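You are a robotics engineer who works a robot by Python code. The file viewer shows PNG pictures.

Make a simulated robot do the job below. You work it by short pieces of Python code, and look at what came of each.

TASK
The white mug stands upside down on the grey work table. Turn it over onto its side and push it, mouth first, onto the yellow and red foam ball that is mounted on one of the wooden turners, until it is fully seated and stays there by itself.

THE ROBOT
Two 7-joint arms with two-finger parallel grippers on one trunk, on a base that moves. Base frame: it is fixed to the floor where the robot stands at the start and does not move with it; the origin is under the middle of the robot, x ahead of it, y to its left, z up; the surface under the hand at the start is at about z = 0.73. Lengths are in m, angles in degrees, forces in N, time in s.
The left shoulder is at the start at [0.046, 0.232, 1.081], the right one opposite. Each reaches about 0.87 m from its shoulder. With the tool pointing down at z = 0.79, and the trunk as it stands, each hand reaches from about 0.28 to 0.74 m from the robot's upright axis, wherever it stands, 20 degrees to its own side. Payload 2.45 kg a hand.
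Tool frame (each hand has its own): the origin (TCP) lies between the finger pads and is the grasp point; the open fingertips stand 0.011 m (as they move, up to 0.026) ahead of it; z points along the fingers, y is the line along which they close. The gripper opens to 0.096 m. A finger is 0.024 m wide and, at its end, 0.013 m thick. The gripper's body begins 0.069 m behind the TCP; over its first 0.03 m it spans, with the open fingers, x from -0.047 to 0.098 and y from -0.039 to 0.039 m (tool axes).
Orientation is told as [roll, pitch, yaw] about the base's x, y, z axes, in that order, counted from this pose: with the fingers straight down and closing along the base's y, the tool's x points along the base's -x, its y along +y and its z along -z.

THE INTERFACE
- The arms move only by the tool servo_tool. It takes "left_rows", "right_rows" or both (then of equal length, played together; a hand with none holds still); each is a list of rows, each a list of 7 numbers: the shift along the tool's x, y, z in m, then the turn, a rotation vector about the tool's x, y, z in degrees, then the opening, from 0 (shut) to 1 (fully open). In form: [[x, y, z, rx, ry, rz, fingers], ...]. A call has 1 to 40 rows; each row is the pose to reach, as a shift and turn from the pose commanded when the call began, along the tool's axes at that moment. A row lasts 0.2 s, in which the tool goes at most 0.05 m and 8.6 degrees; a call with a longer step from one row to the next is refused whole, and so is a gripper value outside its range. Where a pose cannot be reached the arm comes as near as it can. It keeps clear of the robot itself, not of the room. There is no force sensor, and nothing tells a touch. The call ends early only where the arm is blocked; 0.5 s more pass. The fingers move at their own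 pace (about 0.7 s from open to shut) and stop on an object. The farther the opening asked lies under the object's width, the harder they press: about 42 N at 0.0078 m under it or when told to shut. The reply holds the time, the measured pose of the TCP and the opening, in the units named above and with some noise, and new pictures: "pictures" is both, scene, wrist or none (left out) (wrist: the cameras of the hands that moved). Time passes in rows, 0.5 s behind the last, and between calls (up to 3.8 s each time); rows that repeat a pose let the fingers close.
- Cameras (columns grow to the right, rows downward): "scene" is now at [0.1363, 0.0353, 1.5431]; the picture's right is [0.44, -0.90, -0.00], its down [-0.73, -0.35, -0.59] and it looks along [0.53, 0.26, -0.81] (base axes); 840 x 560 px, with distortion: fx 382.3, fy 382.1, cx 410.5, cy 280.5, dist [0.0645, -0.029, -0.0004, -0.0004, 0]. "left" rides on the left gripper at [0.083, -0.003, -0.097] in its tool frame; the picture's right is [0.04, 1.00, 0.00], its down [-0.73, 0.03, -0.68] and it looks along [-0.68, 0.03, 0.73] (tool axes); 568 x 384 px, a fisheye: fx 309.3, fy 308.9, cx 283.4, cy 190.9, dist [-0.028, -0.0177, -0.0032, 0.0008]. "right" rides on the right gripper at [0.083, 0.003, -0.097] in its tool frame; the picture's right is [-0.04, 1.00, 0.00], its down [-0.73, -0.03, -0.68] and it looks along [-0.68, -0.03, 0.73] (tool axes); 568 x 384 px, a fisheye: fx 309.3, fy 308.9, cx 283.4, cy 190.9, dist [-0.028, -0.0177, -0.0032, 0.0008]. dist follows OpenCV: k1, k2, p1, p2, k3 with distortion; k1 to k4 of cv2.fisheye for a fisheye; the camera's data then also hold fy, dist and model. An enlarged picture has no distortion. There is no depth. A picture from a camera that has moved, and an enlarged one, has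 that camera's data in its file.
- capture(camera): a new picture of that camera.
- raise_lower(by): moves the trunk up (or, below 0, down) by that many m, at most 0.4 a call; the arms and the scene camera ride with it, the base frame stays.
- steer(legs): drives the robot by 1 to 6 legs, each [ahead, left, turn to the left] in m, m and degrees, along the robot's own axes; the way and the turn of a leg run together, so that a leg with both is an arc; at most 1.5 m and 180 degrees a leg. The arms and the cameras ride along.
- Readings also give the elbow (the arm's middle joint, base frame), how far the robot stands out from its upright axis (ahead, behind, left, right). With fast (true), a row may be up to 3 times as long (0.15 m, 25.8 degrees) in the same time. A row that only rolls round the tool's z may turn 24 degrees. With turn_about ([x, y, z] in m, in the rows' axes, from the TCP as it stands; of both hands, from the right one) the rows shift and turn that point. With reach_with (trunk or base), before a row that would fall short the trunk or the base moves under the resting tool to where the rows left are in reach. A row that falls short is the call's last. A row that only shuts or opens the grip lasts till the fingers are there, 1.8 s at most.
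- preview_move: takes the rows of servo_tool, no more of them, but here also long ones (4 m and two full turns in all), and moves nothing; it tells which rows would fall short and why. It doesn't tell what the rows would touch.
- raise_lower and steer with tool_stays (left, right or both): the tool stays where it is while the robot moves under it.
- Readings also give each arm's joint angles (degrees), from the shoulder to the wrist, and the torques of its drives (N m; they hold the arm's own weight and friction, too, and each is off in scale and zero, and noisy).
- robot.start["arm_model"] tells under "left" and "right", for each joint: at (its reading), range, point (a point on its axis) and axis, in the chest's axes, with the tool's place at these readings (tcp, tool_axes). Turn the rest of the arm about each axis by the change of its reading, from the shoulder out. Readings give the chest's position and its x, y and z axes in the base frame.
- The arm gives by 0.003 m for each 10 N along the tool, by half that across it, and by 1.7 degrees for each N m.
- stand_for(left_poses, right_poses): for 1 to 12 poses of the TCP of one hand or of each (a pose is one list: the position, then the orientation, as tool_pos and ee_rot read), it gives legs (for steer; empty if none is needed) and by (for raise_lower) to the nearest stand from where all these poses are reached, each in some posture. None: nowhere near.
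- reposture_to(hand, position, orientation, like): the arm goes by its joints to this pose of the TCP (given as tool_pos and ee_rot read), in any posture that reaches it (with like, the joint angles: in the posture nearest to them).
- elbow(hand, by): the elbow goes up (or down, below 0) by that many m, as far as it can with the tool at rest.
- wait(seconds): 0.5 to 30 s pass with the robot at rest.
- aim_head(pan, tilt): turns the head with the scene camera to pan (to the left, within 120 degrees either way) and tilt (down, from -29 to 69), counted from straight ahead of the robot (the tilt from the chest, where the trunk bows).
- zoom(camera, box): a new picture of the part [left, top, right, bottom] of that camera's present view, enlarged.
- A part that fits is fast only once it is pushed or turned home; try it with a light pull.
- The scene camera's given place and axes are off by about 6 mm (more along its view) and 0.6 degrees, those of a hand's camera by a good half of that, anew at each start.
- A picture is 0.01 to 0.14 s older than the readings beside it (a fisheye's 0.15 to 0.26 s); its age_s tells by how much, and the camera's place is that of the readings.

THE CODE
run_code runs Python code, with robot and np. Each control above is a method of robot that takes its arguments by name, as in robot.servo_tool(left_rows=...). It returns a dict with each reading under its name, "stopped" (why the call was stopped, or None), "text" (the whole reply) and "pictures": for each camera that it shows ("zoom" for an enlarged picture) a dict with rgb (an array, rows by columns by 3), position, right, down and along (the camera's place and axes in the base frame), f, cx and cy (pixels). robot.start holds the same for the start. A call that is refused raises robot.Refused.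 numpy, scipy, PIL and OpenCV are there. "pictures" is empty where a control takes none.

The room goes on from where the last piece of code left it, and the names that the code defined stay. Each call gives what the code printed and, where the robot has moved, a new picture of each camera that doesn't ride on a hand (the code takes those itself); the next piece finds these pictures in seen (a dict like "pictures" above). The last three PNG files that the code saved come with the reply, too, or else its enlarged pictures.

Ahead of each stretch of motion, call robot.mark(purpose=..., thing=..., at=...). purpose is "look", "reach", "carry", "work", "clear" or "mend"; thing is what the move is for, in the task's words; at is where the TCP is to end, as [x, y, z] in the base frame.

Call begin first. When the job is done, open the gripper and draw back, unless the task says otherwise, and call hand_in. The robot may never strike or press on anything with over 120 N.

Request:
begin()

```text
The code runs in /workdir/runs/start0.
clock: 0.0
left_tool_pos: [0.4751, 0.2973, 1.0709]
left_ee_rot: [0.0, 0.0, 0.0]
left_grip_width: 0.0957
left_joint angles: [110.1, 54.2, -73.0, 99.8, -76.9, 115.3, -130.2]
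left_joint torques: [17.39, -3.24, 7.48, -0.06, 0.2, 0.01, 0.0]
left_elbow: [0.262, 0.4939, 1.1417]
right_tool_pos: [0.5574, -0.1573, 1.145]
right_ee_rot: [-0.1, 0.1, 0.0]
right_grip_width: 0.0959
right_joint angles: [120.6, 25.2, -80.4, 68.6, -76.2, 115.3, -131.6]
right_joint torques: [19.82, -2.32, 3.83, -0.85, 0.01, 0.09, 0.41]
right_elbow: [0.3399, -0.3517, 1.2153]
trunk travel left (down, up): [-0.25, 0.317]
robot x, y, heading: [-0.0006, 0.0014, 0.1]
stands out: [0.611, 0.304, 0.57, 0.425]
chest position: [0.0321, 0.0014, 1.0831]
chest axes: [[0.9915, -0.0001, -0.1299], [0.0, 1.0, -0.0011], [0.1299, 0.0011, 0.9915]]
head pan, tilt: [25.9, 53.7]
at 0 s; pictures: scene
```

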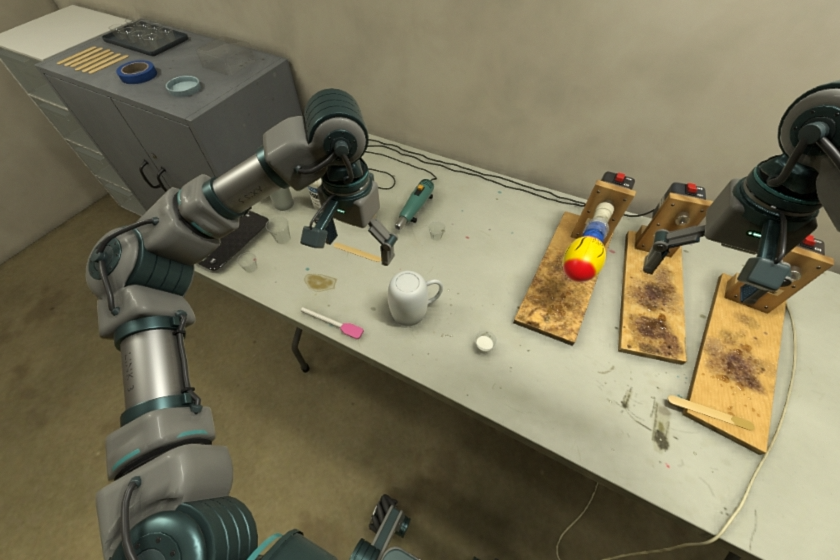

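```python
from PIL import Image
import cv2, json
print(robot.start.keys())
for k,v in robot.start.items():
    if k not in('pictures','text'): print(k,v)
P0=robot.start['pictures']['scene']
print({k:v for k,v in P0.items() if k!='rgb'})
z1=robot.zoom(camera='scene',box=[360,250,480,340])['pictures']['zoom']
z2=robot.zoom(camera='scene',box=[500,160,680,350])['pictures']['zoom']
print({k:v for k,v in z1.items() if k!='rgb'}, z1['rgb'].shape)
```

```text
dict_keys(['stopped', 'text', 'clock', 'left_tool_pos', 'left_ee_rot', 'left_grip_width', 'left_joint angles', 'left_joint torques', 'left_elbow', 'right_tool_pos', 'right_ee_rot', 'right_grip_width', 'right_joint angles', 'right_joint torques', 'right_elbow', 'trunk travel left (down, up)', 'robot x, y, heading', 'stands out', 'chest position', 'chest axes', 'head pan, tilt', 'pictures', 'arm_model'])
stopped None
clock 0.0
left_tool_pos [0.4751, 0.2973, 1.0709]
left_ee_rot [0.0, 0.0, 0.0]
left_grip_width 0.0957
left_joint angles [110.1, 54.2, -73.0, 99.8, -76.9, 115.3, -130.2]
left_joint torques [17.39, -3.24, 7.48, -0.06, 0.2, 0.01, 0.0]
left_elbow [0.262, 0.4939, 1.1417]
right_tool_pos [0.5574, -0.1573, 1.145]
right_ee_rot [-0.1, 0.1, 0.0]
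right_grip_width 0.0959
right_joint angles [120.6, 25.2, -80.4, 68.6, -76.2, 115.3, -131.6]
right_joint torques [19.82, -2.32, 3.83, -0.85, 0.01, 0.09, 0.41]
right_elbow [0.3399, -0.3517, 1.2153]
trunk travel left (down, up) [-0.25, 0.317]
robot x, y, heading [-0.0006, 0.0014, 0.1]
stands out [0.611, 0.304, 0.57, 0.425]
chest position [0.0321, 0.0014, 1.0831]
chest axes [[0.9915, -0.0001, -0.1299], [0.0, 1.0, -0.0011], [0.1299, 0.0011, 0.9915]]
head pan, tilt [25.9, 53.7]
arm_model {'left': {'at': [110.1, 54.15, -72.97, 99.84, -76.94, 115.28, -130.18], 'range': [[-66.0, 170.0], [-23.0, 147.0], [-147.0, 147.0], [2.0, 144.0], [-164.0, 164.0], [-115.0, 115.0], [-172.0, 172.0]], 'point': [[0.0145, 0.1602, 0.0009], [0.0145, 0.2312, 0.001], [0.071, 0.3147, 0.0221], [0.2219, 0.4923, 0.0878], [0.2945, 0.4437, 0.1476], [0.4068, 0.2949, 0.2555], [0.4142, 0.2949, 0.201]], 'axis': [[0.0001, -1.0, -0.0011], [-0.3483, -0.0011, 0.9374], [-0.5488, -0.8105, -0.2048], [0.5556, -0.1705, -0.8138], [-0.5217, 0.6907, -0.5009], [0.7563, 0.6461, 0.1032], [-0.1343, -0.0011, 0.9909]], 'slides': [False, False, False, False, False, False, False], 'tcp': [0.4346, 0.2951, 0.0508], 'tool_axes': [[-0.9909, -0.0011, -0.1343], [-0.0013, 1.0, 0.0009], [0.1343, 0.0011, -0.9909]]}, 'right': {'at': [120.55, 25.16, -80.35, 68.6, -76.23, 115.27, -131.65], 'range': [[-66.0, 170.0], [-23.0, 147.0], [-147.0, 147.0], [2.0, 144.0], [-164.0, 164.0], [-115.0, 115.0], [-172.0, 172.0]], 'point': [[0.0146, -0.1626, 0.0006], [0.0146, -0.2336, 0.0005], [0.0946, -0.2774, 0.0482], [0.2897, -0.3525, 0.1705], [0.3633, -0.306, 0.2307], [0.4793, -0.1605, 0.3393], [0.4866, -0.1604, 0.2848]], 'axis': [[0.0001, -1.0, -0.0011], [0.5125, 0.001, -0.8587], [0.7773, -0.4255, 0.4634], [-0.5664, -0.1527, 0.8099], [0.5386, 0.6752, 0.504],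 [-0.7407, 0.6645, -0.0988], [0.1333, 0.0012, -0.9911]], 'slides': [False, False, False, False, False, False, False], 'tcp': [0.5068, -0.1602, 0.1345], 'tool_axes': [[-0.9911, 0.0, -0.1333], [-0.0002, 1.0, 0.0012], [0.1333, 0.0012, -0.9911]]}}
{'position': array([0.1363, 0.0353, 1.5431]), 'right': array([ 0.437 , -0.8995, -0.0012]), 'down': array([-0.7275, -0.3527, -0.5885]), 'along': array([ 0.5289,  0.258 , -0.8085]), 'f': 382.3, 'cx': 410.5, 'cy': 280.5, 'fy': 382.1, 'dist': array([ 0.0645, -0.029 , -0.0004, -0.0004,  0.    ]), 'model': 'radial', 'age_s': 0.044}
{'position': array([0.1363, 0.0353, 1.5431]), 'right': array([ 0.437 , -0.8995, -0.0012]), 'down': array([-0.7275, -0.3527, -0.5885]), 'along': array([ 0.5289,  0.258 , -0.8085]), 'f': 2397.0, 'cx': 360.5, 'cy': 191.1, 'age_s': 0.044} (564, 840, 3)
at 0 s; pictures: 002_zoom.png, 003_zoom.png
```

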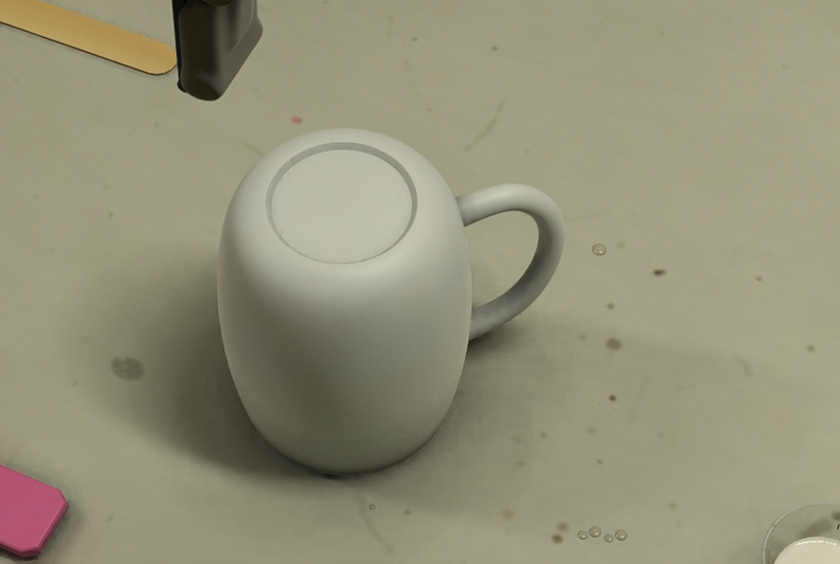

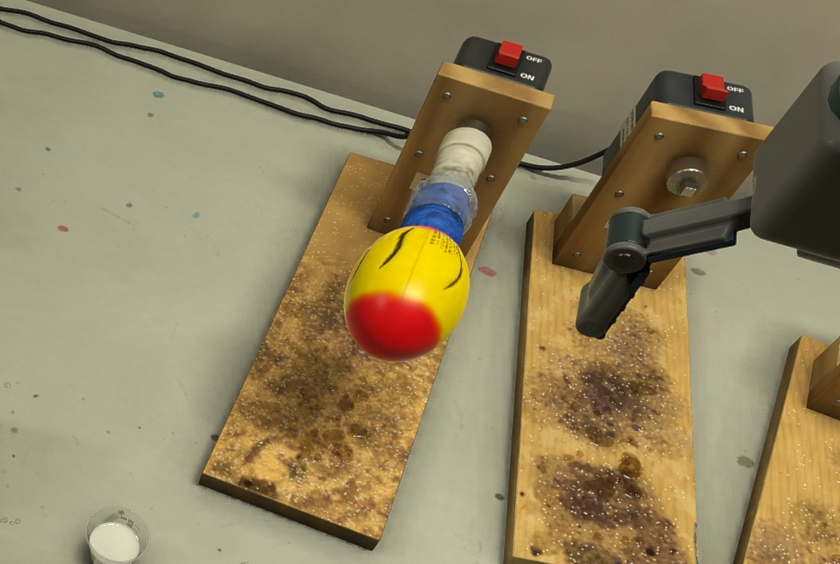

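```python
L0=robot.capture(camera='left')['pictures']['left']
R0=robot.capture(camera='right')['pictures']['right']
Image.fromarray(L0['rgb']).save('l0.png');Image.fromarray(R0['rgb']).save('r0.png')
print({k:v for k,v in L0.items() if k!='rgb'})
print({k:v for k,v in R0.items() if k!='rgb'})
```

```text
{'position': array([0.3916, 0.2946, 1.1691]), 'right': array([-0.04  ,  0.9992, -0.0013]), 'down': array([0.7338, 0.0303, 0.6787]), 'along': array([ 0.6782,  0.0262, -0.7344]), 'f': 309.3, 'cx': 283.4, 'cy': 190.9, 'fy': 308.9, 'dist': array([-0.028 , -0.0177, -0.0032,  0.0008]), 'model': 'fisheye', 'age_s': 0.196}
{'position': array([ 0.4744, -0.1552,  1.2436]), 'right': array([ 0.0392,  0.9992, -0.001 ]), 'down': array([ 0.7348, -0.0281,  0.6778]), 'along': array([ 0.6772, -0.0274, -0.7352]), 'f': 309.3, 'cx': 283.4, 'cy': 190.9, 'fy': 308.9, 'dist': array([-0.028 , -0.0177, -0.0032,  0.0008]), 'model': 'fisheye', 'age_s': 0.214}
at 0 s; pictures: l0.png, r0.png
```

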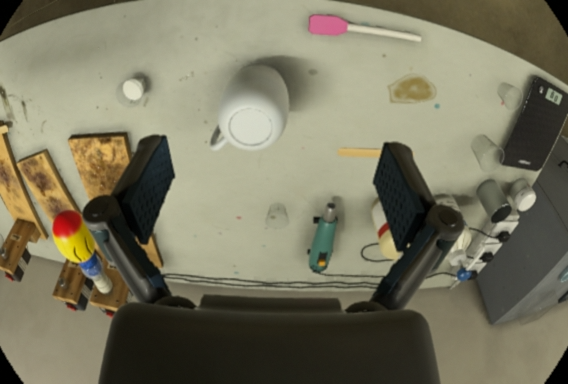

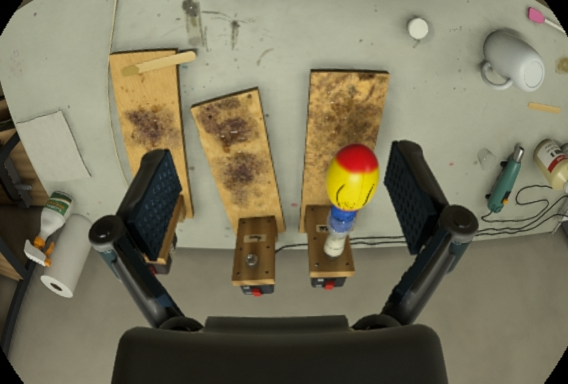

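```python
def strip(p): return {k:(np.round(v,4).tolist() if isinstance(v,np.ndarray) else v) for k,v in p.items() if k!='rgb'}
zl1=robot.zoom(camera='left',box=[190,50,320,170])['pictures']['zoom']
zr1=robot.zoom(camera='right',box=[270,130,430,300])['pictures']['zoom']
zr2=robot.zoom(camera='right',box=[460,15,568,110])['pictures']['zoom']
for z in (zl1,zr1,zr2): print(strip(z), z['rgb'].shape)
print(strip(z2))
```

```text
{'position': [0.3916, 0.2946, 1.1691], 'right': [-0.04, 0.9992, -0.0013], 'down': [0.7338, 0.0303, 0.6787], 'along': [0.6782, 0.0262, -0.7344], 'f': 1209.7, 'cx': 411.6, 'cy': 635.9, 'age_s': 0.196} (568, 568, 3)
{'position': [0.4744, -0.1552, 1.2436], 'right': [0.0392, 0.9992, -0.001], 'down': [0.7348, -0.0281, 0.6778], 'along': [0.6772, -0.0274, -0.7352], 'f': 906.8, 'cx': 56.5, 'cy': 198.3, 'age_s': 0.214} (568, 568, 3)
{'position': [0.4744, -0.1552, 1.2436], 'right': [0.0392, 0.9992, -0.001], 'down': [0.7348, -0.0281, 0.6778], 'along': [0.6772, -0.0274, -0.7352], 'f': 309.4, 'cx': -95.7, 'cy': 663.3, 'age_s': 0.214} (568, 568, 3)
{'position': [0.1363, 0.0353, 1.5431], 'right': [0.437, -0.8995, -0.0012], 'down': [-0.7275, -0.3527, -0.5885], 'along': [0.5289, 0.258, -0.8085], 'f': 1143.5, 'cx': -106.5, 'cy': 357.2, 'age_s': 0.044}
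at 0 s; pictures: 006_zoom.png, 007_zoom.png, 008_zoom.png
```

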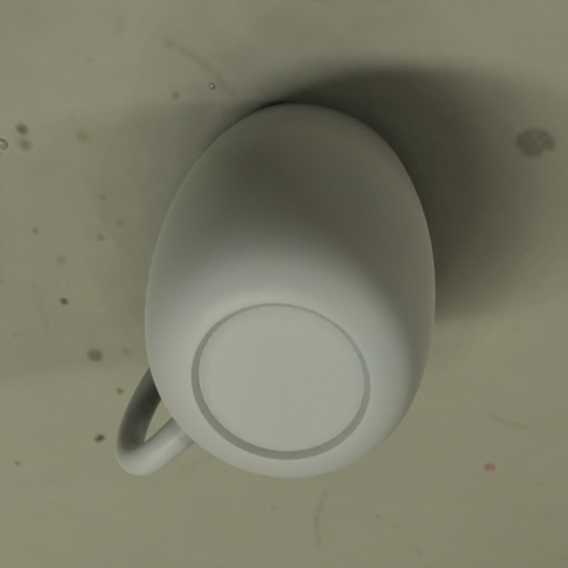

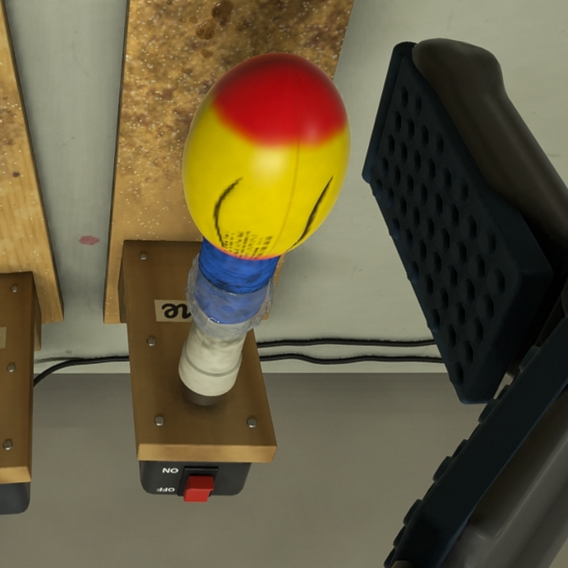

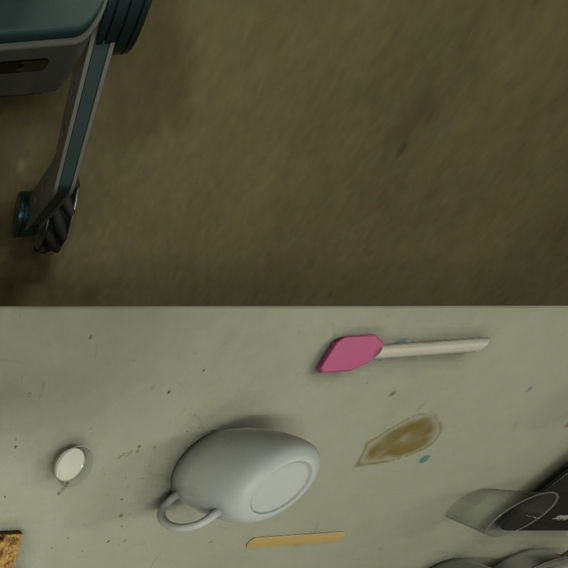

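```python
from scipy.spatial.transform import Rotation as Rot
from scipy.optimize import least_squares
def ray(p,u,v):
    f=p['f']; fy=p.get('fy',f)
    if 'dist' in p and p.get('model')=='fisheye':
        K=np.array([[f,0,p['cx']],[0,fy,p['cy']],[0,0,1]])
        x,y=cv2.fisheye.undistortPoints(np.array([[[u,v]]],float),K,np.array(p['dist'],float))[0,0]
    elif 'dist' in p:
        K=np.array([[f,0,p['cx']],[0,fy,p['cy']],[0,0,1]])
        x,y=cv2.undistortPoints(np.array([[[u,v]]],float),K,np.array(p['dist'],float))[0,0]
    else:
        x,y=(u-p['cx'])/f,(v-p['cy'])/fy
    d=x*np.array(p['right'])+y*np.array(p['down'])+np.array(p['along'])
    return np.array(p['position']),d/np.linalg.norm(d)
def proj(p,X):
    X=np.atleast_2d(X)-np.array(p['position'])
    c=np.stack([X@np.array(p['right']),X@np.array(p['down']),X@np.array(p['along'])],1)
    f=p['f']; fy=p.get('fy',f)
    K=np.array([[f,0,p['cx']],[0,fy,p['cy']],[0,0,1]])
    if 'dist' in p and p.get('model')=='fisheye':
        return cv2.fisheye.projectPoints(c[None].astype(float),np.zeros(3),np.zeros(3),K,np.array(p['dist'],float))[0][0]
    if 'dist' in p:
        return cv2.projectPoints(c.astype(float),np.zeros(3),np.zeros(3),K,np.array(p['dist'],float))[0][:,0]
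    return np.stack([f*c[:,0]/c[:,2]+p['cx'],fy*c[:,1]/c[:,2]+p['cy']],1)
def tri(obs):
    A=np.zeros((3,3));b=np.zeros(3);rs=[]
    for p,u,v in obs:
        o,d=ray(p,u,v);M=np.eye(3)-np.outer(d,d);A+=M;b+=M@o;rs.append((o,M))
    X=np.linalg.solve(A,b)
    return np.round(X,4),[round(float(np.linalg.norm(M@(X-o))),4) for o,M in rs]
def onz(p,u,v,z):
    o,d=ray(p,u,v);return o+d*(z-o[2])/d[2]
print('foot',tri([(z1,342,203),(zl1,281,381),(zr2,281,487)]))
print('foot',tri([(z1,342,203),(zl1,281,381)]))
print('red dot',tri([(z1,297,119),(zl1,490,467)]))
print('spot',tri([(z1,127,368),(zl1,535,142)]))
print('spot2',tri([(z1,613,344),(zl1,95,355)]))
print('spot3',tri([(z1,659,272),(zl1,99,438)]))
print('spot4',tri([(z1,612,398),(zl1,64,301)]))
print('pink',tri([(z2,487,272),(zr1,89,240)]))
print('screws',tri([(z2,447,96),(zr1,252,423)]),tri([(z2,523,120),(zr1,159,421)]),tri([(z2,490,179),(zr1,151,342)]))
print('ball c',tri([(z2,407,293),(zr1,267,157)]))
print('shaft root',tri([(z2,470,137),(zr1,206,388)]))
print('corners',tri([(z2,443,63),(zr1,276,446)]),tri([(z2,554,96),(zr1,137,444)]))
```

```text
foot (array([0.5806, 0.2615, 0.8539]), [0.0025, 0.0016, 0.0012])
foot (array([0.5865, 0.2621, 0.8442]), [0.0005, 0.0005])
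red dot (array([0.7031, 0.3419, 0.7152]), [0.0019, 0.0019])
spot (array([0.5607, 0.3476, 0.7097]), [0.0011, 0.0011])
spot2 (array([0.6523, 0.1724, 0.7188]), [0.0009, 0.0009])
spot3 (array([0.6929, 0.1687, 0.7195]), [0.0009, 0.0009])
spot4 (array([0.6287, 0.1631, 0.7181]), [0.0008, 0.0008])
pink (array([ 0.9591, -0.1503,  0.7651]), [0.0004, 0.0004])
screws (array([ 0.9662, -0.0531,  0.9237]), [0.0015, 0.0015]) (array([ 0.9614, -0.1114,  0.9247]), [0.0021, 0.0021]) (array([ 0.9555, -0.1118,  0.8663]), [0.0011, 0.0011])
ball c (array([ 0.7548, -0.0668,  0.9155]), [0.0007, 0.0007])
shaft root (array([ 0.9472, -0.081 ,  0.9086]), [0.0001, 0.0001])
corners (array([ 0.9792, -0.0397,  0.9374]), [0.006, 0.006]) (array([ 0.9863, -0.126 ,  0.93  ]), [0.0065, 0.0065])
at 0 s; pictures: none, as the robot has not moved
```

```python
import os
def Z(cam,box):
    return robot.zoom(camera=cam,box=box)['pictures']['zoom']
S=[Z('scene',b) for b in ([270,160,480,340],[400,170,610,350],[430,300,680,470],[560,170,800,400])]
Lz=[Z('left',b) for b in ([200,0,400,200],[60,30,260,230],[170,120,370,300])]
Rz=[Z('right',b) for b in ([290,0,490,200],[400,20,568,200],[120,0,320,200],[330,110,520,280])]
# ortho images
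def ortho(p,z,x0=0.40,x1=1.05,y0=-0.45,y1=0.6,res=0.0007):
    xs=np.arange(x1,x0,-res);ys=np.arange(y1,y0,-res)
    X,Y=np.meshgrid(xs,ys,indexing='ij')
    uv=proj(p,np.stack([X.ravel(),Y.ravel(),np.full(X.size,z)],1)).reshape(*X.shape,2).astype(np.float32)
    im=cv2.remap(p['rgb'],uv[...,0],uv[...,1],cv2.INTER_LINEAR)
    h,w=p['rgb'].shape[:2]
    m=(uv[...,0]>1)&(uv[...,0]<w-2)&(uv[...,1]>1)&(uv[...,1]<h-2)
    return im,m
def mosaic(ps,z):
    out=None
    for p in ps:
        im,m=ortho(p,z)
        if out is None: out=np.zeros_like(im)
        out[m]=im[m]
    return out
oS=mosaic(S,0.725);oL=mosaic(Lz,0.725);oR=mosaic(Rz,0.725)
for n,o in (('oS',oS),('oL',oL),('oR',oR)): Image.fromarray(o).save(n+'.png')
print(oS.shape)
```

```text
(929, 1500, 3)
at 0 s; pictures: oS.png, oL.png, oR.png
```

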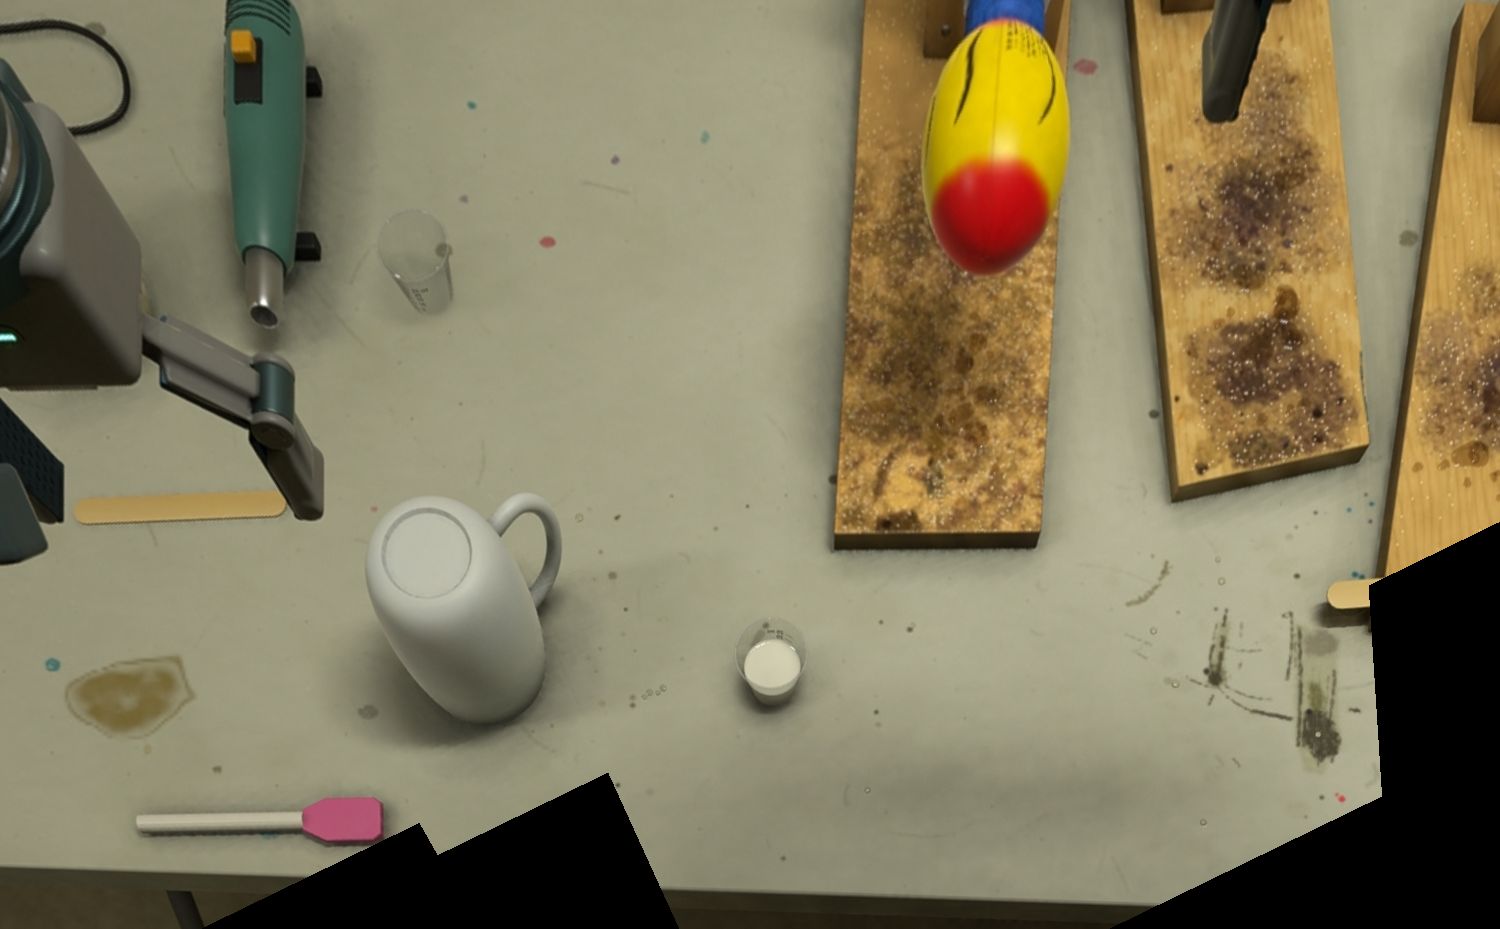

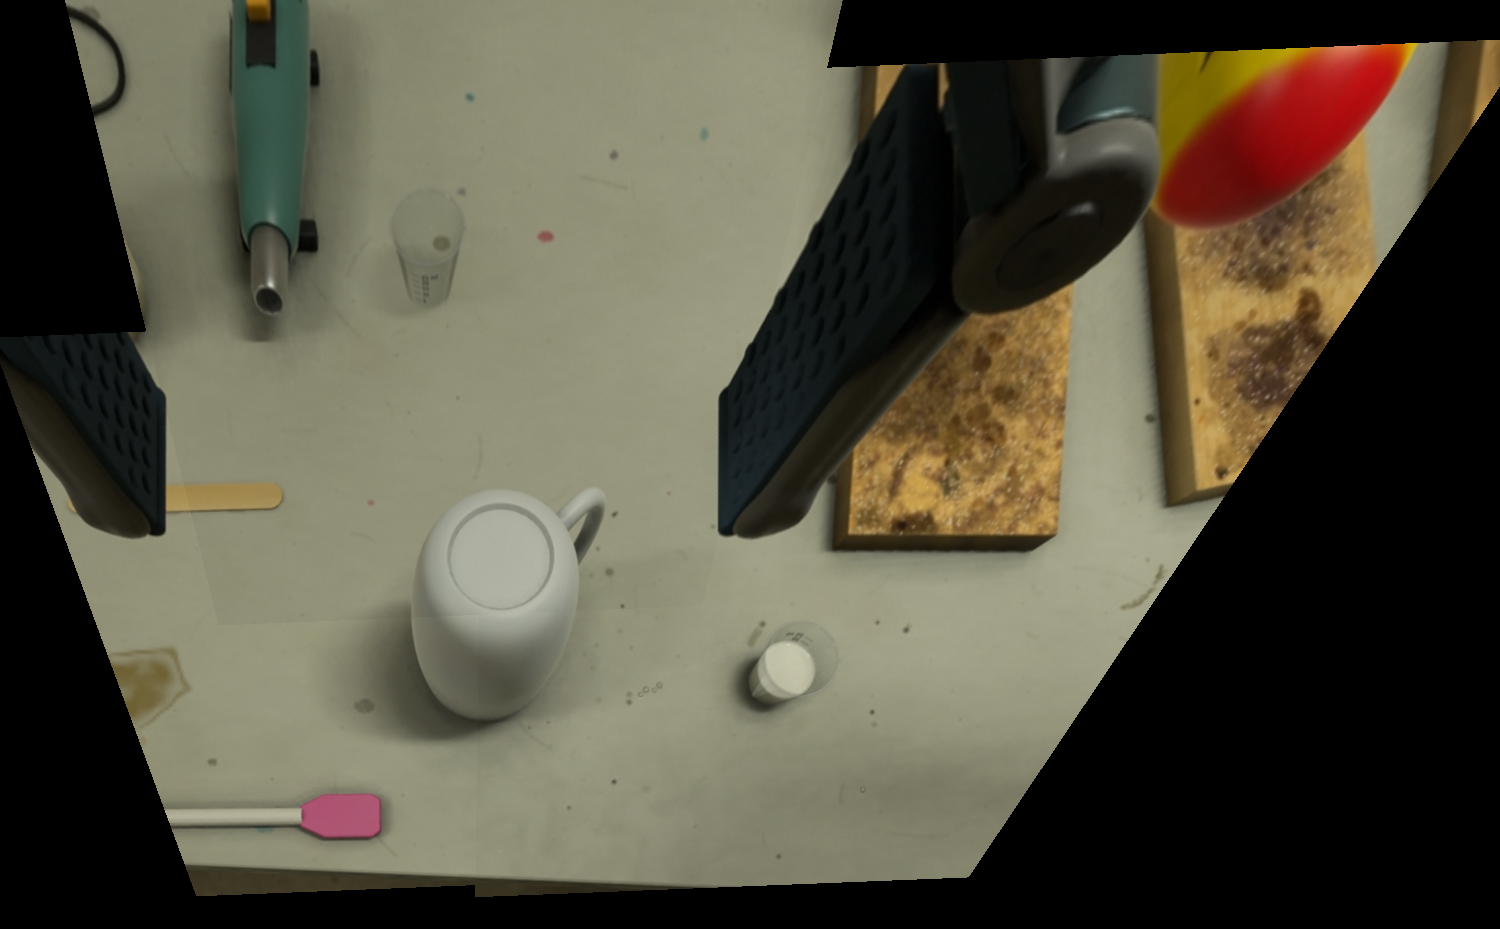

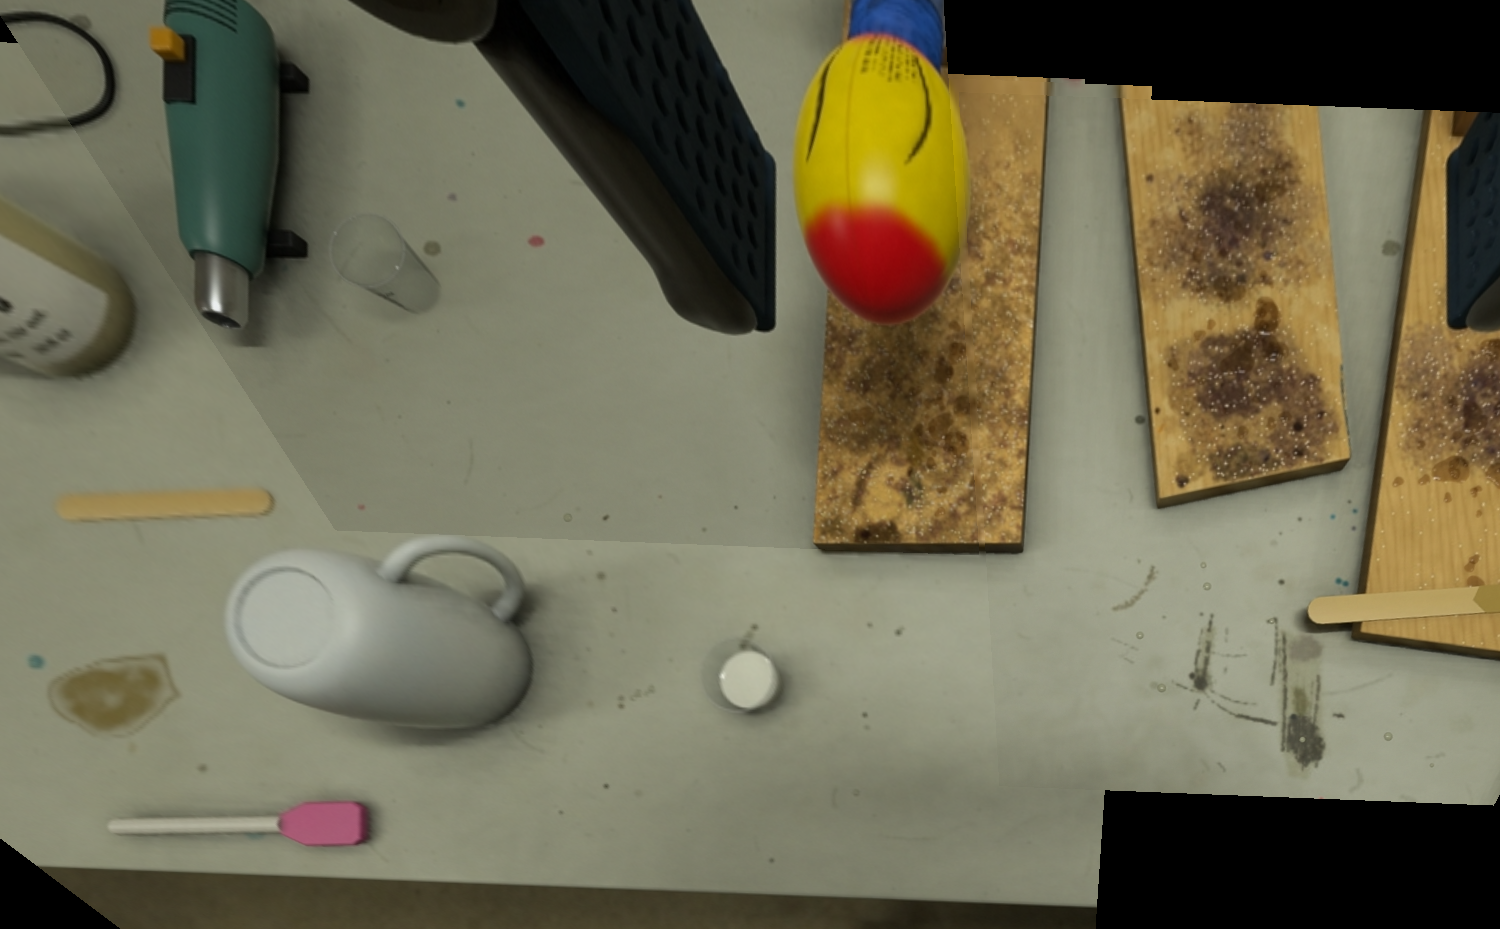

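```python
C=[((472,105),(470,97),(460,103)),((615,160),(614,155),None),((705,137),(704,134),None),((464,199),(461,191),(452,197)),
((547,242),(545,237),(536,241)),((375,509),(371,502),(361,507)),((617,517),(614,514),(605,518)),((612,575),(609,572),(601,576)),
((626,609),(622,606),(614,610)),((368,712),(364,705),None),((217,769),(212,762),(202,768)),((53,664),None,(36,662)),
((881,622),(877,622),(870,625)),((910,629),(906,629),(898,632)),((876,712),(872,712),(865,715)),((783,858),(779,857),(771,860)),
(None,(614,782),(606,786)),((1153,414),(1149,418),(1139,420)),((1408,238),None,(1390,248)),((1297,576),None,(1281,582))]
def cen(im,u,v,r=9):
    pa=im[v-r:v+r+1,u-r:u+r+1].astype(float)
    bg=np.median(np.concatenate([pa[0],pa[-1],pa[:,0],pa[:,-1]]),0)
    d=np.linalg.norm(pa-bg,axis=2); d=np.clip(d-0.4*d.max(),0,None)
    yy,xx=np.mgrid[-r:r+1,-r:r+1]
    return u+(d*xx).sum()/d.sum(), v+(d*yy).sum()/d.sum()
cams=[P0,L0,R0]; orth=[oS,oL,oR]
obs=[]
for i,c in enumerate(C):
    for k in range(3):
        if c[k] is None: continue
        r=14 if i in(4,9,11,18) else 8
        u,v=cen(orth[k],*c[k],r=r)
        if np.hypot(u-c[k][0],v-c[k][1])>2: print('far',i,k,u,v,c[k]);u,v=c[k]
        X=np.array([1.05-v*0.0007,0.6-u*0.0007,0.725]);d=X-cams[k]['position'];obs.append((i,k,d/np.linalg.norm(d)))
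nP=len(C)
off=[[(z2,447,96),(zr1,252,423)],[(z2,523,120),(zr1,159,421)],[(z2,490,179),(zr1,151,342)]]
def res(x):
    r=[];cp=x[:18].reshape(3,6);zt=x[18];pts=x[19:19+2*nP].reshape(nP,2)
    for i,k,d in obs:
        dd=Rot.from_rotvec(cp[k,3:]).apply(d);o=cams[k]['position']+cp[k,:3]
        X=o+dd*(zt-o[2])/dd[2]
        r+=list((X[:2]-pts[i])/0.0005)
    for k,(sp,sr) in enumerate([(0.004,0.35),(0.002,0.2),(0.002,0.2)]):
        r+=list(cp[k,:3]/sp)+list(cp[k,3:]/np.radians(sr))
    r.append((zt-0.73)/0.01)
    return np.array(r)
x0=np.zeros(19+2*nP);x0[18]=0.725
for i,k,d in obs:
    o=cams[k]['position'];x0[19+2*i:21+2*i]=(o+d*(0.725-o[2])/d[2])[:2]
s=least_squares(res,x0);cp=s.x[:18].reshape(3,6);zt=s.x[18]
print(np.round(cp[:,:3],4),np.round(np.degrees(cp[:,3:]),2),zt,np.std(s.fun[:2*len(obs)]))
cov=np.linalg.inv(s.jac.T@s.jac);print(np.sqrt(np.diag(cov))[:19].round(4))
tablepts=s.x[19:].reshape(nP,2)
def corr(p,k):
    q=dict(p);R=Rot.from_rotvec(cp[k,3:])
    q['position']=np.array(p['position'])+cp[k,:3]
    for n in('right','down','along'):q[n]=R.apply(p[n])
    return q
z1c,z2c,zl1c,zr1c,zr2c=corr(z1,0),corr(z2,0),corr(zl1,1),corr(zr1,2),corr(zr2,2)
print('foot',tri([(z1c,342,203),(zl1c,281,381),(zr2c,281,487)]))
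print('screws',tri([(z2c,447,96),(zr1c,252,423)]),tri([(z2c,523,120),(zr1c,159,421)]),tri([(z2c,490,179),(zr1c,151,342)]))
print('pink',tri([(z2c,487,272),(zr1c,89,240)]))
```

```text
far 9 0 370.896847337132 710.1623529477914 (368, 712)
far 9 1 367.4822828057041 703.9440064759485 (364, 705)
far 17 0 1155.6372951134704 413.7038203523491 (1153, 414)
far 17 1 1152.7157767505194 417.59683661119124 (1149, 418)
far 17 2 1142.1033207573407 419.3661175509058 (1139, 420)
far 18 0 1419.4208257573107 243.52394342525272 (1408, 238)
far 18 2 1401.8158067956601 252.9224598572131 (1390, 248)
[[ 0.0001 -0.0033 -0.0055]
 [-0.0001  0.0012  0.0011]
 [ 0.0001 -0.0004  0.0004]] [[ 0.69 -0.25 -0.13]
 [ 0.03  0.04  0.15]
 [-0.11 -0.17 -0.15]] 0.7275041235093082 0.23716063299276283
[0.0022 0.002  0.0022 0.0019 0.0019 0.0022 0.0015 0.0018 0.0015 0.0015
 0.0016 0.0022 0.0015 0.0017 0.0015 0.0016 0.0015 0.0022 0.003 ]
foot (array([0.5838, 0.264 , 0.8513]), [0.0008, 0.0007, 0.0003])
screws (array([ 0.9794, -0.0522,  0.9153]), [0.0005, 0.0005]) (array([ 0.9765, -0.1117,  0.9145]), [0.0004, 0.0004]) (array([ 0.9771, -0.1121,  0.8497]), [0.0009, 0.0009])
pink (array([ 0.9948, -0.1528,  0.7317]), [0.0007, 0.0007])
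at 0 s; pictures: none, as the robot has not moved
```

```python
from scipy.interpolate import PchipInterpolator, CubicSpline
from scipy.ndimage import map_coordinates, gaussian_filter
zr3=Z('right',[478,25,550,95]); zr3c=corr(zr3,2)
print(strip(zr3))
Image.fromarray(zr3['rgb']).save('a.png')
# hand-picked outline points
pS=[(342,128),(300,135),(262,160),(235,195),(221,240),(217,285),(221,330),(231,375),(250,420),(275,450),(305,468),(340,474),(380,468),(412,449),(440,418),(458,380),(468,340),(472,290),(469,245),(458,200),(435,168),(400,141)]
pL=[(292,103),(255,110),(220,135),(185,177),(160,235),(147,295),(146,345),(160,398),(190,438),(235,467),(290,477),(345,466),(390,435),(420,390),(433,340),(435,290),(427,230),(408,175),(375,132),(335,110)]
def refine(im,pts,R=5):
    g=gaussian_filter(im.astype(float),(0.8,0.8,0));pts=np.array(pts,float);out=[]
    n=len(pts)
    for i in range(n):
        t=pts[(i+1)%n]-pts[i-1];t/=np.linalg.norm(t);nn=np.array([t[1],-t[0]])
        ss=np.arange(-R,R+.01,.25);prof=0
        for a in(-2,-1,0,1,2):
            q=pts[i]+a*t+ss[:,None]*nn
            prof=prof+np.stack([map_coordinates(g[...,c],[q[:,1],q[:,0]],order=1) for c in range(3)],1)
        gr=np.linalg.norm(np.gradient(prof,axis=0),axis=1)
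        out.append(pts[i]+ss[np.argmax(gr)]*nn)
    return np.array(out)
pS2=refine(z1['rgb'],pS);pL2=refine(zl1['rgb'],pL)
print(np.round(np.linalg.norm(pS2-pS,axis=1),1),np.round(np.linalg.norm(pL2-pL,axis=1),1))
```

```text
{'position': [0.4744, -0.1552, 1.2436], 'right': [0.0392, 0.9992, -0.001], 'down': [0.7348, -0.0281, 0.6778], 'along': [0.6772, -0.0274, -0.7352], 'f': 698.9, 'cx': -544.8, 'cy': 764.8, 'age_s': 0.214}
[0.5 0.3 1.  2.3 1.3 0.8 0.5 0.  0.7 2.3 3.5 4.5 2.3 5.  2.2 0.8 0.  0.5
 1.2 2.7 0.  0.3] [0.2 2.  0.3 0.3 1.7 1.5 0.5 0.3 0.5 0.8 0.5 0.5 0.3 2.8 2.5 0.5 1.  0.2
 0.3 0. ]
at 0 s; pictures: a.png
```

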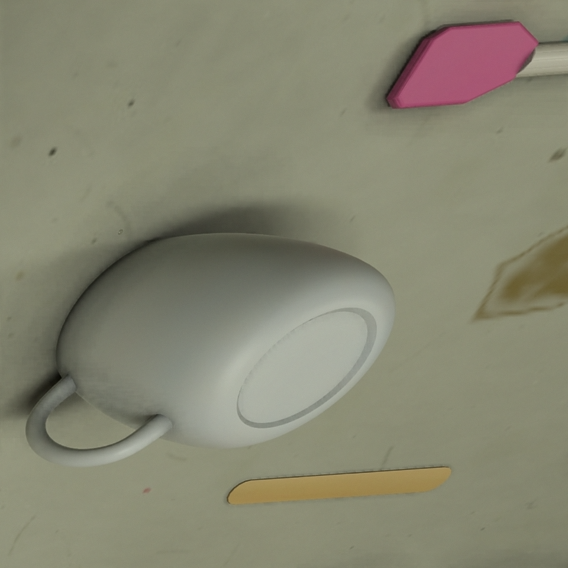

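```python
pR=[(215,233),(170,237),(130,254),(95,280),(70,315),(58,350),(62,375),(185,444),(225,447),(270,440),(320,415),(360,380),(385,343),(395,310),(388,283),(365,262),(320,245),(270,236)]
pR2=refine(zr3['rgb'],pR,3)
pS3=np.array(pS,float);m=np.linalg.norm(pS2-pS,axis=1)<2.5;pS3[m]=pS2[m]
rays=[ray(z1c,*p) for p in pS3]+[ray(zl1c,*p) for p in pL2]+[ray(zr3c,*p) for p in pR2]
ring=[ray(z1c,*p) for p in[(266,203),(417,202),(342,142),(342,264)]]+[ray(zl1c,*p) for p in[(191,378),(371,385),(277,303),(285,460)]]+[ray(zr3c,*p) for p in[(237,405),(377,328),(355,308),(258,428)]]
fr=np.array([0,0.15,0.35,0.55,0.72,0.85,0.94,0.985,1.0])
def prof(x):
    H=x[2];return fr*H,x[3:3+len(fr)]
def resm(x):
    hs,rs=prof(x);f=PchipInterpolator(hs,rs);hh=np.linspace(0,x[2],500);rr=f(hh);out=[]
    for o,d in rays:
        P=o+d*((zt+hh-o[2])/d[2])[:,None]
        out.append(np.min(np.hypot(P[:,0]-x[0],P[:,1]-x[1])-rr)/0.0004)
    for o,d in ring:
        P=o+d*((zt+x[2]-o[2])/d[2]);out.append((np.hypot(P[0]-x[0],P[1]-x[1])-x[-1])/0.0004)
    sl=np.diff(rs)/np.diff(hs);out+=list(np.diff(sl)[:4]/0.15);out.append((rs[-1]-x[-1]-0.002)/0.003)
    return np.array(out)
x0=np.r_[0.584,0.264,0.123,[0.038,0.042,0.046,0.047,0.046,0.043,0.038,0.032,0.028],0.026]
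sm=least_squares(resm,x0,loss='soft_l1',x_scale=0.001,diff_step=1e-4)
mug=sm.x;print(mug[:3].round(4),mug[-1]);print(np.c_[prof(mug)[0],2*prof(mug)[1]].round(4));print(sm.fun.round(1))
print('handle top att',tri([(z1c,462,210),(zl1c,183,430),(zr3c,165,422)]))
print('handle low att',tri([(z1c,472,328),(zr3c,68,384)]))
```

```text
[0.5851 0.264  0.1236] 0.026921199320000165
[[0.     0.0805]
 [0.0185 0.0889]
 [0.0433 0.0942]
 [0.068  0.0953]
 [0.089  0.0918]
 [0.1051 0.0873]
 [0.1162 0.077 ]
 [0.1217 0.0689]
 [0.1236 0.0587]]
[-0.3 -0.4 -0.4 -0.2 -0.   0.1  0.2 -0.1  0.1 -1.9  1.1 -0.1  1.3 -3.7
  0.4  0.5  0.5  0.1  0.6  1.8  0.3  0.   0.   0.4 -0.1 -0.2 -0.  -0.
 -1.4 -0.4  0.1 -1.1 -0.8 -0.3 -0.1 -0.8 -0.1 -0.3 -0.4 -0.3  0.1 -1.
 -0.2 -0.1  0.4 -0.6 -0.8  0.6  0.9  0.3  0.7  1.8  0.6 -0.1  0.2  0.6
  1.7 -0.4 -0.3  0.4 -0.1 -0.3 -0.8  0.7 -1.   1.6  0.9 -0.6 -1.7  1.8
 -1.3  1.8 -0.8 -0.6 -0.7 -0.4  0.1]
handle top att (array([0.6144, 0.2296, 0.831 ]), [0.0008, 0.0007, 0.0001])
handle low att (array([0.6137, 0.2233, 0.757 ]), [0.0003, 0.0003])
at 0 s; pictures: none, as the robot has not moved
```

```python
bS=Z('scene',[535,190,655,290]); bL=Z('left',[35,200,135,305]); bR=Z('right',[295,135,415,270])
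bSc,bLc,bRc=corr(bS,0),corr(bL,1),corr(bR,2)
for z in(bS,bL,bR):print(strip(z),z['rgb'].shape)
```

```text
{'position': [0.1363, 0.0353, 1.5431], 'right': [0.437, -0.8995, -0.0012], 'down': [-0.7275, -0.3527, -0.5885], 'along': [0.5289, 0.258, -0.8085], 'f': 2175.8, 'cx': -613.2, 'cy': 510.2, 'age_s': 0.044} (564, 840, 3)
{'position': [0.3916, 0.2946, 1.1691], 'right': [-0.04, 0.9992, -0.0013], 'down': [0.7338, 0.0303, 0.6787], 'along': [0.6782, 0.0262, -0.7344], 'f': 854.4, 'cx': 1016.3, 'cy': 36.2, 'age_s': 0.196} (568, 568, 3)
{'position': [0.4744, -0.1552, 1.2436], 'right': [0.0392, 0.9992, -0.001], 'down': [0.7348, -0.0281, 0.6778], 'along': [0.6772, -0.0274, -0.7352], 'f': 1187.1, 'cx': -16.7, 'cy': 233.1, 'age_s': 0.214} (568, 568, 3)
at 0 s; pictures: 021_zoom.png, 022_zoom.png, 023_zoom.png
```

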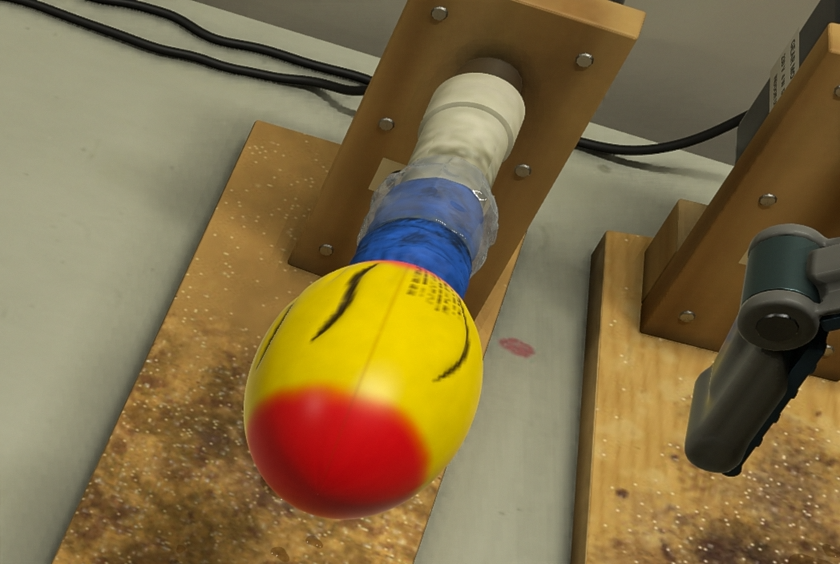

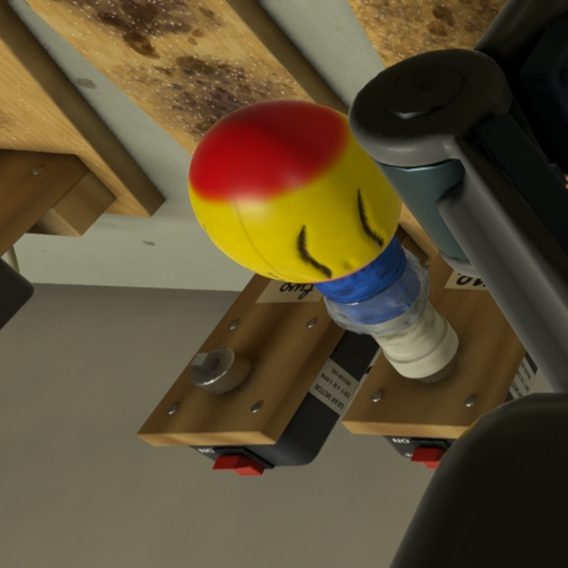

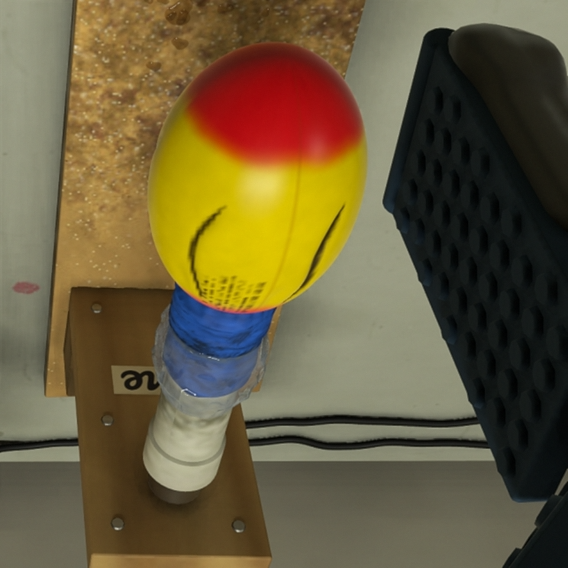

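```python
def ballmask(im):
    hsv=cv2.cvtColor(im,cv2.COLOR_RGB2HSV).astype(int);h,s_,v=hsv[...,0],hsv[...,1],hsv[...,2]
    m=(((h>=23)&(h<=34)&(s_>170))|(((h<8)|(h>170))&(s_>150)))&(v>45)
    m=cv2.morphologyEx(m.astype(np.uint8),cv2.MORPH_OPEN,np.ones((5,5)))
    m=cv2.morphologyEx(m,cv2.MORPH_CLOSE,np.ones((15,15)))
    cs,_=cv2.findContours(m,cv2.RETR_EXTERNAL,cv2.CHAIN_APPROX_NONE);c=max(cs,key=cv2.contourArea)
    h=cv2.convexHull(c);mm=np.zeros_like(m);cv2.fillConvexPoly(mm,h,1)
    c=cv2.findContours(mm,cv2.RETR_EXTERNAL,cv2.CHAIN_APPROX_NONE)[0][0][:,0].astype(float)
    return c
cS=refine(bS['rgb'],ballmask(bS['rgb'])[::14],3);cL=refine(bL['rgb'],ballmask(bL['rgb'])[::14],3);cR=refine(bR['rgb'],ballmask(bR['rgb'])[::14],3)
cL=cL[~((cL[:,0]>335)&(cL[:,1]<225))]
brays=[ray(bSc,*p) for p in cS]+[ray(bLc,*p) for p in cL]+[ray(bRc,*p) for p in cR]
# white pipe end silhouettes
prays=[ray(bSc,*p) for p in[(421,128),(428,105),(524,115),(515,140)]]+[ray(bRc,*p) for p in[(148,435),(144,452),(223,445),(220,465)]]+[ray(bLc,*p) for p in[(388,358),(396,368),(449,324),(456,335)]]
def axis(x): 
    return np.array([np.cos(x[3])*np.cos(x[4]),np.sin(x[3])*np.cos(x[4]),np.sin(x[4])])
def resb(x,w=1):
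    c=x[:3];a=axis(x);out=[];A,B=x[5],x[6]
    M=np.eye(3)+(B/A-1)*np.outer(a,a)
    for o,d in brays:
        oo=M@(o-c);dd=M@d;dd/=np.linalg.norm(dd);out.append((np.linalg.norm(oo-dd*(oo@dd))-B)/0.0004)
    for o,d in prays:
        n=np.cross(d,a);n/=np.linalg.norm(n);out.append(w*(abs((o-c)@n)-x[7])/0.0004)
    return np.array(out)
sb=least_squares(resb,[0.76,-0.067,0.905,-0.05,0,0.055,0.038,0.02],loss='soft_l1',x_scale=0.001)
ball=sb.x;print(ball[:3].round(4),np.degrees(ball[3:5]).round(2),ball[5:].round(4));print(sb.fun.round(1))
for nm,pp in dict(a=[(bSc,439,13),(bRc,238,525),(bLc,470,402)],b=[(bSc,584,60),(bRc,118,523),(bLc,377,397)],c=[(bSc,522,170),(bRc,107,420)]).items(): print(nm,tri(pp))
# board edges
for a,b in (((836,533),(862,10)),((1041,531),(1069,10))):
    print(np.degrees(np.arctan2(-(b[0]-a[0]),-(b[1]-a[1]))))
im=bS['rgb'].copy()
for p in cS: cv2.circle(im,tuple(int(round(v)) for v in p),2,(0,255,255),-1)
Image.fromarray(im).save('a.png')
```

```text
[ 0.7747 -0.0653  0.8952] [-4.56 -1.65] [0.0591 0.04   0.0181]
[ 0.1 -0.   0.1  0.  -0.3 -2.5 -4.  -4.6  0.2  0.3 -1.7 -1.5 -1.6 -3.7
 -1.   1.   1.4  0.1  1.4  1.5  1.2  0.6  1.   0.5 -0.  -0.1 -0.   0.4
  0.6 -2.3  0.5  0.6  0.6  0.3  0.5  0.6  0.7  0.9  0.8  0.5  0.6  0.1
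  0.3  0.6  0.4 -1.2 -2.9 -1.6 -0.8  0.3  1.2  0.6  0.1  0.1  0.4  1.9
  0.7  0.8  0.5 -0.9  0.  -0.2 -1.5 -0.9 -0.7 -0.8 -0.8 -0.4 -0.4 -0.4
 -0.6 -0.5 -0.4 -0.5 -0.2  0.1  0.2  2.2  0.4  1.3  0.4 -1.5 -1.8 -1.5
 -1.9 -2.  -1.8 -2.7 -2.1 -2.3 -1.5 -0.8 -0.7  0.   0.5 -1.7  0.2  0.8
  1.   1.3  1.5  1.7 -2.6  0.2 -0.1 -1.5  0.2  2.3  2.7 -0.4  1.5  1.9
  1.6  1.3  1.1  0.7  0.8  0.7  0.9  0.5  0.6  0.3  0.3 -0.2 -0.5 -1.
 -1.1 -0.7 -0.9 -1.6 -2.7 -0.   1.3  2.  -1.5 -1.4 -0.2  3.3 -0.6  0.
  0.9 -0. ]
a (array([ 0.9845, -0.0519,  0.9114]), [0.0005, 0.0001, 0.0005])
b (array([ 0.9794, -0.1116,  0.9117]), [0.0007, 0.0004, 0.0003])
c (array([ 0.9779, -0.112 ,  0.8489]), [0.0003, 0.0003])
-2.8460131477358614
-3.0762763040916137
at 0 s; pictures: a.png
```

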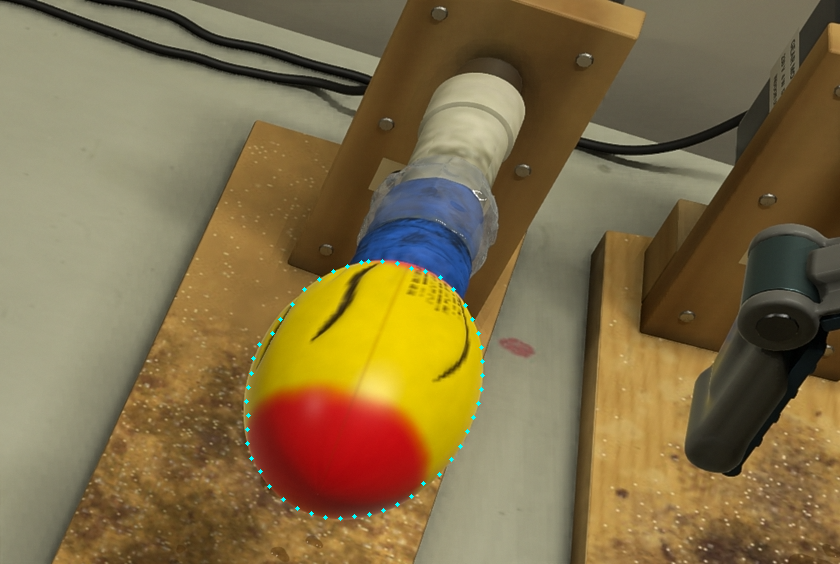

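```python
from scipy.spatial.transform import Slerp
RZ0=Rot.from_matrix(np.diag([-1.,1,-1]))
def ori(rpy): return Rot.from_euler('xyz',rpy,degrees=True)*RZ0
def rpy(R): return (R*RZ0.inv()).as_euler('xyz',degrees=True)
cmd={'p':np.array(robot.start['left_tool_pos']),'R':ori(robot.start['left_ee_rot'])}
def rows_of(poses):
    out=[]
    for p,R,g in poses:
        out.append([*map(float,cmd['R'].inv().apply(np.array(p)-cmd['p'])),*map(float,np.degrees((cmd['R'].inv()*R).as_rotvec())),float(g)])
    return out
def frame(z,xh):
    z=np.array(z,float);z/=np.linalg.norm(z);x=np.array(xh,float);x-=z*(x@z);x/=np.linalg.norm(x)
    return Rot.from_matrix(np.c_[x,np.cross(z,x),z])
a=axis(np.r_[0,0,0,np.radians(-4.5),np.radians(-1)]);bc=ball[:3]
for yaw,xh in((-52,[0,1,0]),(-30,[0,1,0]),(-15,[0,0,-1]),(-30,[0,1,-1]),(128,[0,-1,0])):
    Rg=ori([0,0,yaw]);Rf=frame(a,xh)
    ps=[([0.585,0.264,0.89],Rg,1),([0.585,0.264,0.823],Rg,1),([0.585,0.264,0.92],Rg,1),(bc-a*0.185,Rf,1),(bc-a*0.03,Rf,1)]
    r=robot.preview_move(left_rows=rows_of(ps));print(yaw,xh,r['text'],'\n')
```

```text
-52 [0, 1, 0] left hand would fall short: row 1, 2, 3, 4 (row 1: joint 7 at its end (1 is at the shoulder); short by 0.068 m and 17.0 degrees; another posture of the arm reaches the last pose; with reach_with the robot looks for a place from which the rows are in reach) 

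-30 [0, 1, 0] every row is in reach 

-15 [0, 0, -1] every row is in reach 

-30 [0, 1, -1] every row is in reach 

128 [0, -1, 0] every row is in reach
at 0 s; pictures: scene
```

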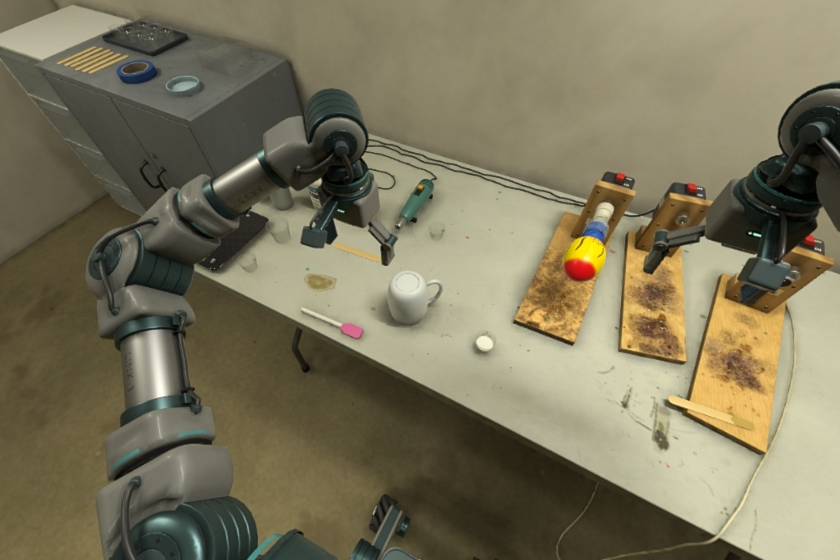

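```python
fL1=Z('left',[120,120,200,200]);fL2=Z('left',[355,125,435,205])
fS=Z('scene',[290,195,410,275])
for z in(fL1,fL2,fS):print(strip(z))
```

```text
{'position': [0.3916, 0.2946, 1.1691], 'right': [-0.04, 0.9992, -0.0013], 'down': [0.7338, 0.0303, 0.6787], 'along': [0.6782, 0.0262, -0.7344], 'f': 1734.4, 'cx': 1048.2, 'cy': 483.0, 'age_s': 0.196}
{'position': [0.3916, 0.2946, 1.1691], 'right': [-0.04, 0.9992, -0.0013], 'down': [0.7338, 0.0303, 0.6787], 'along': [0.6782, 0.0262, -0.7344], 'f': 1813.6, 'cx': -428.9, 'cy': 455.1, 'age_s': 0.196}
{'position': [0.1363, 0.0353, 1.5431], 'right': [0.437, -0.8995, -0.0012], 'down': [-0.7275, -0.3527, -0.5885], 'along': [0.5289, 0.258, -0.8085], 'f': 2693.7, 'cx': 843.3, 'cy': 601.6, 'age_s': 0.044}
at 0 s; pictures: 030_zoom.png, 031_zoom.png, 032_zoom.png
```

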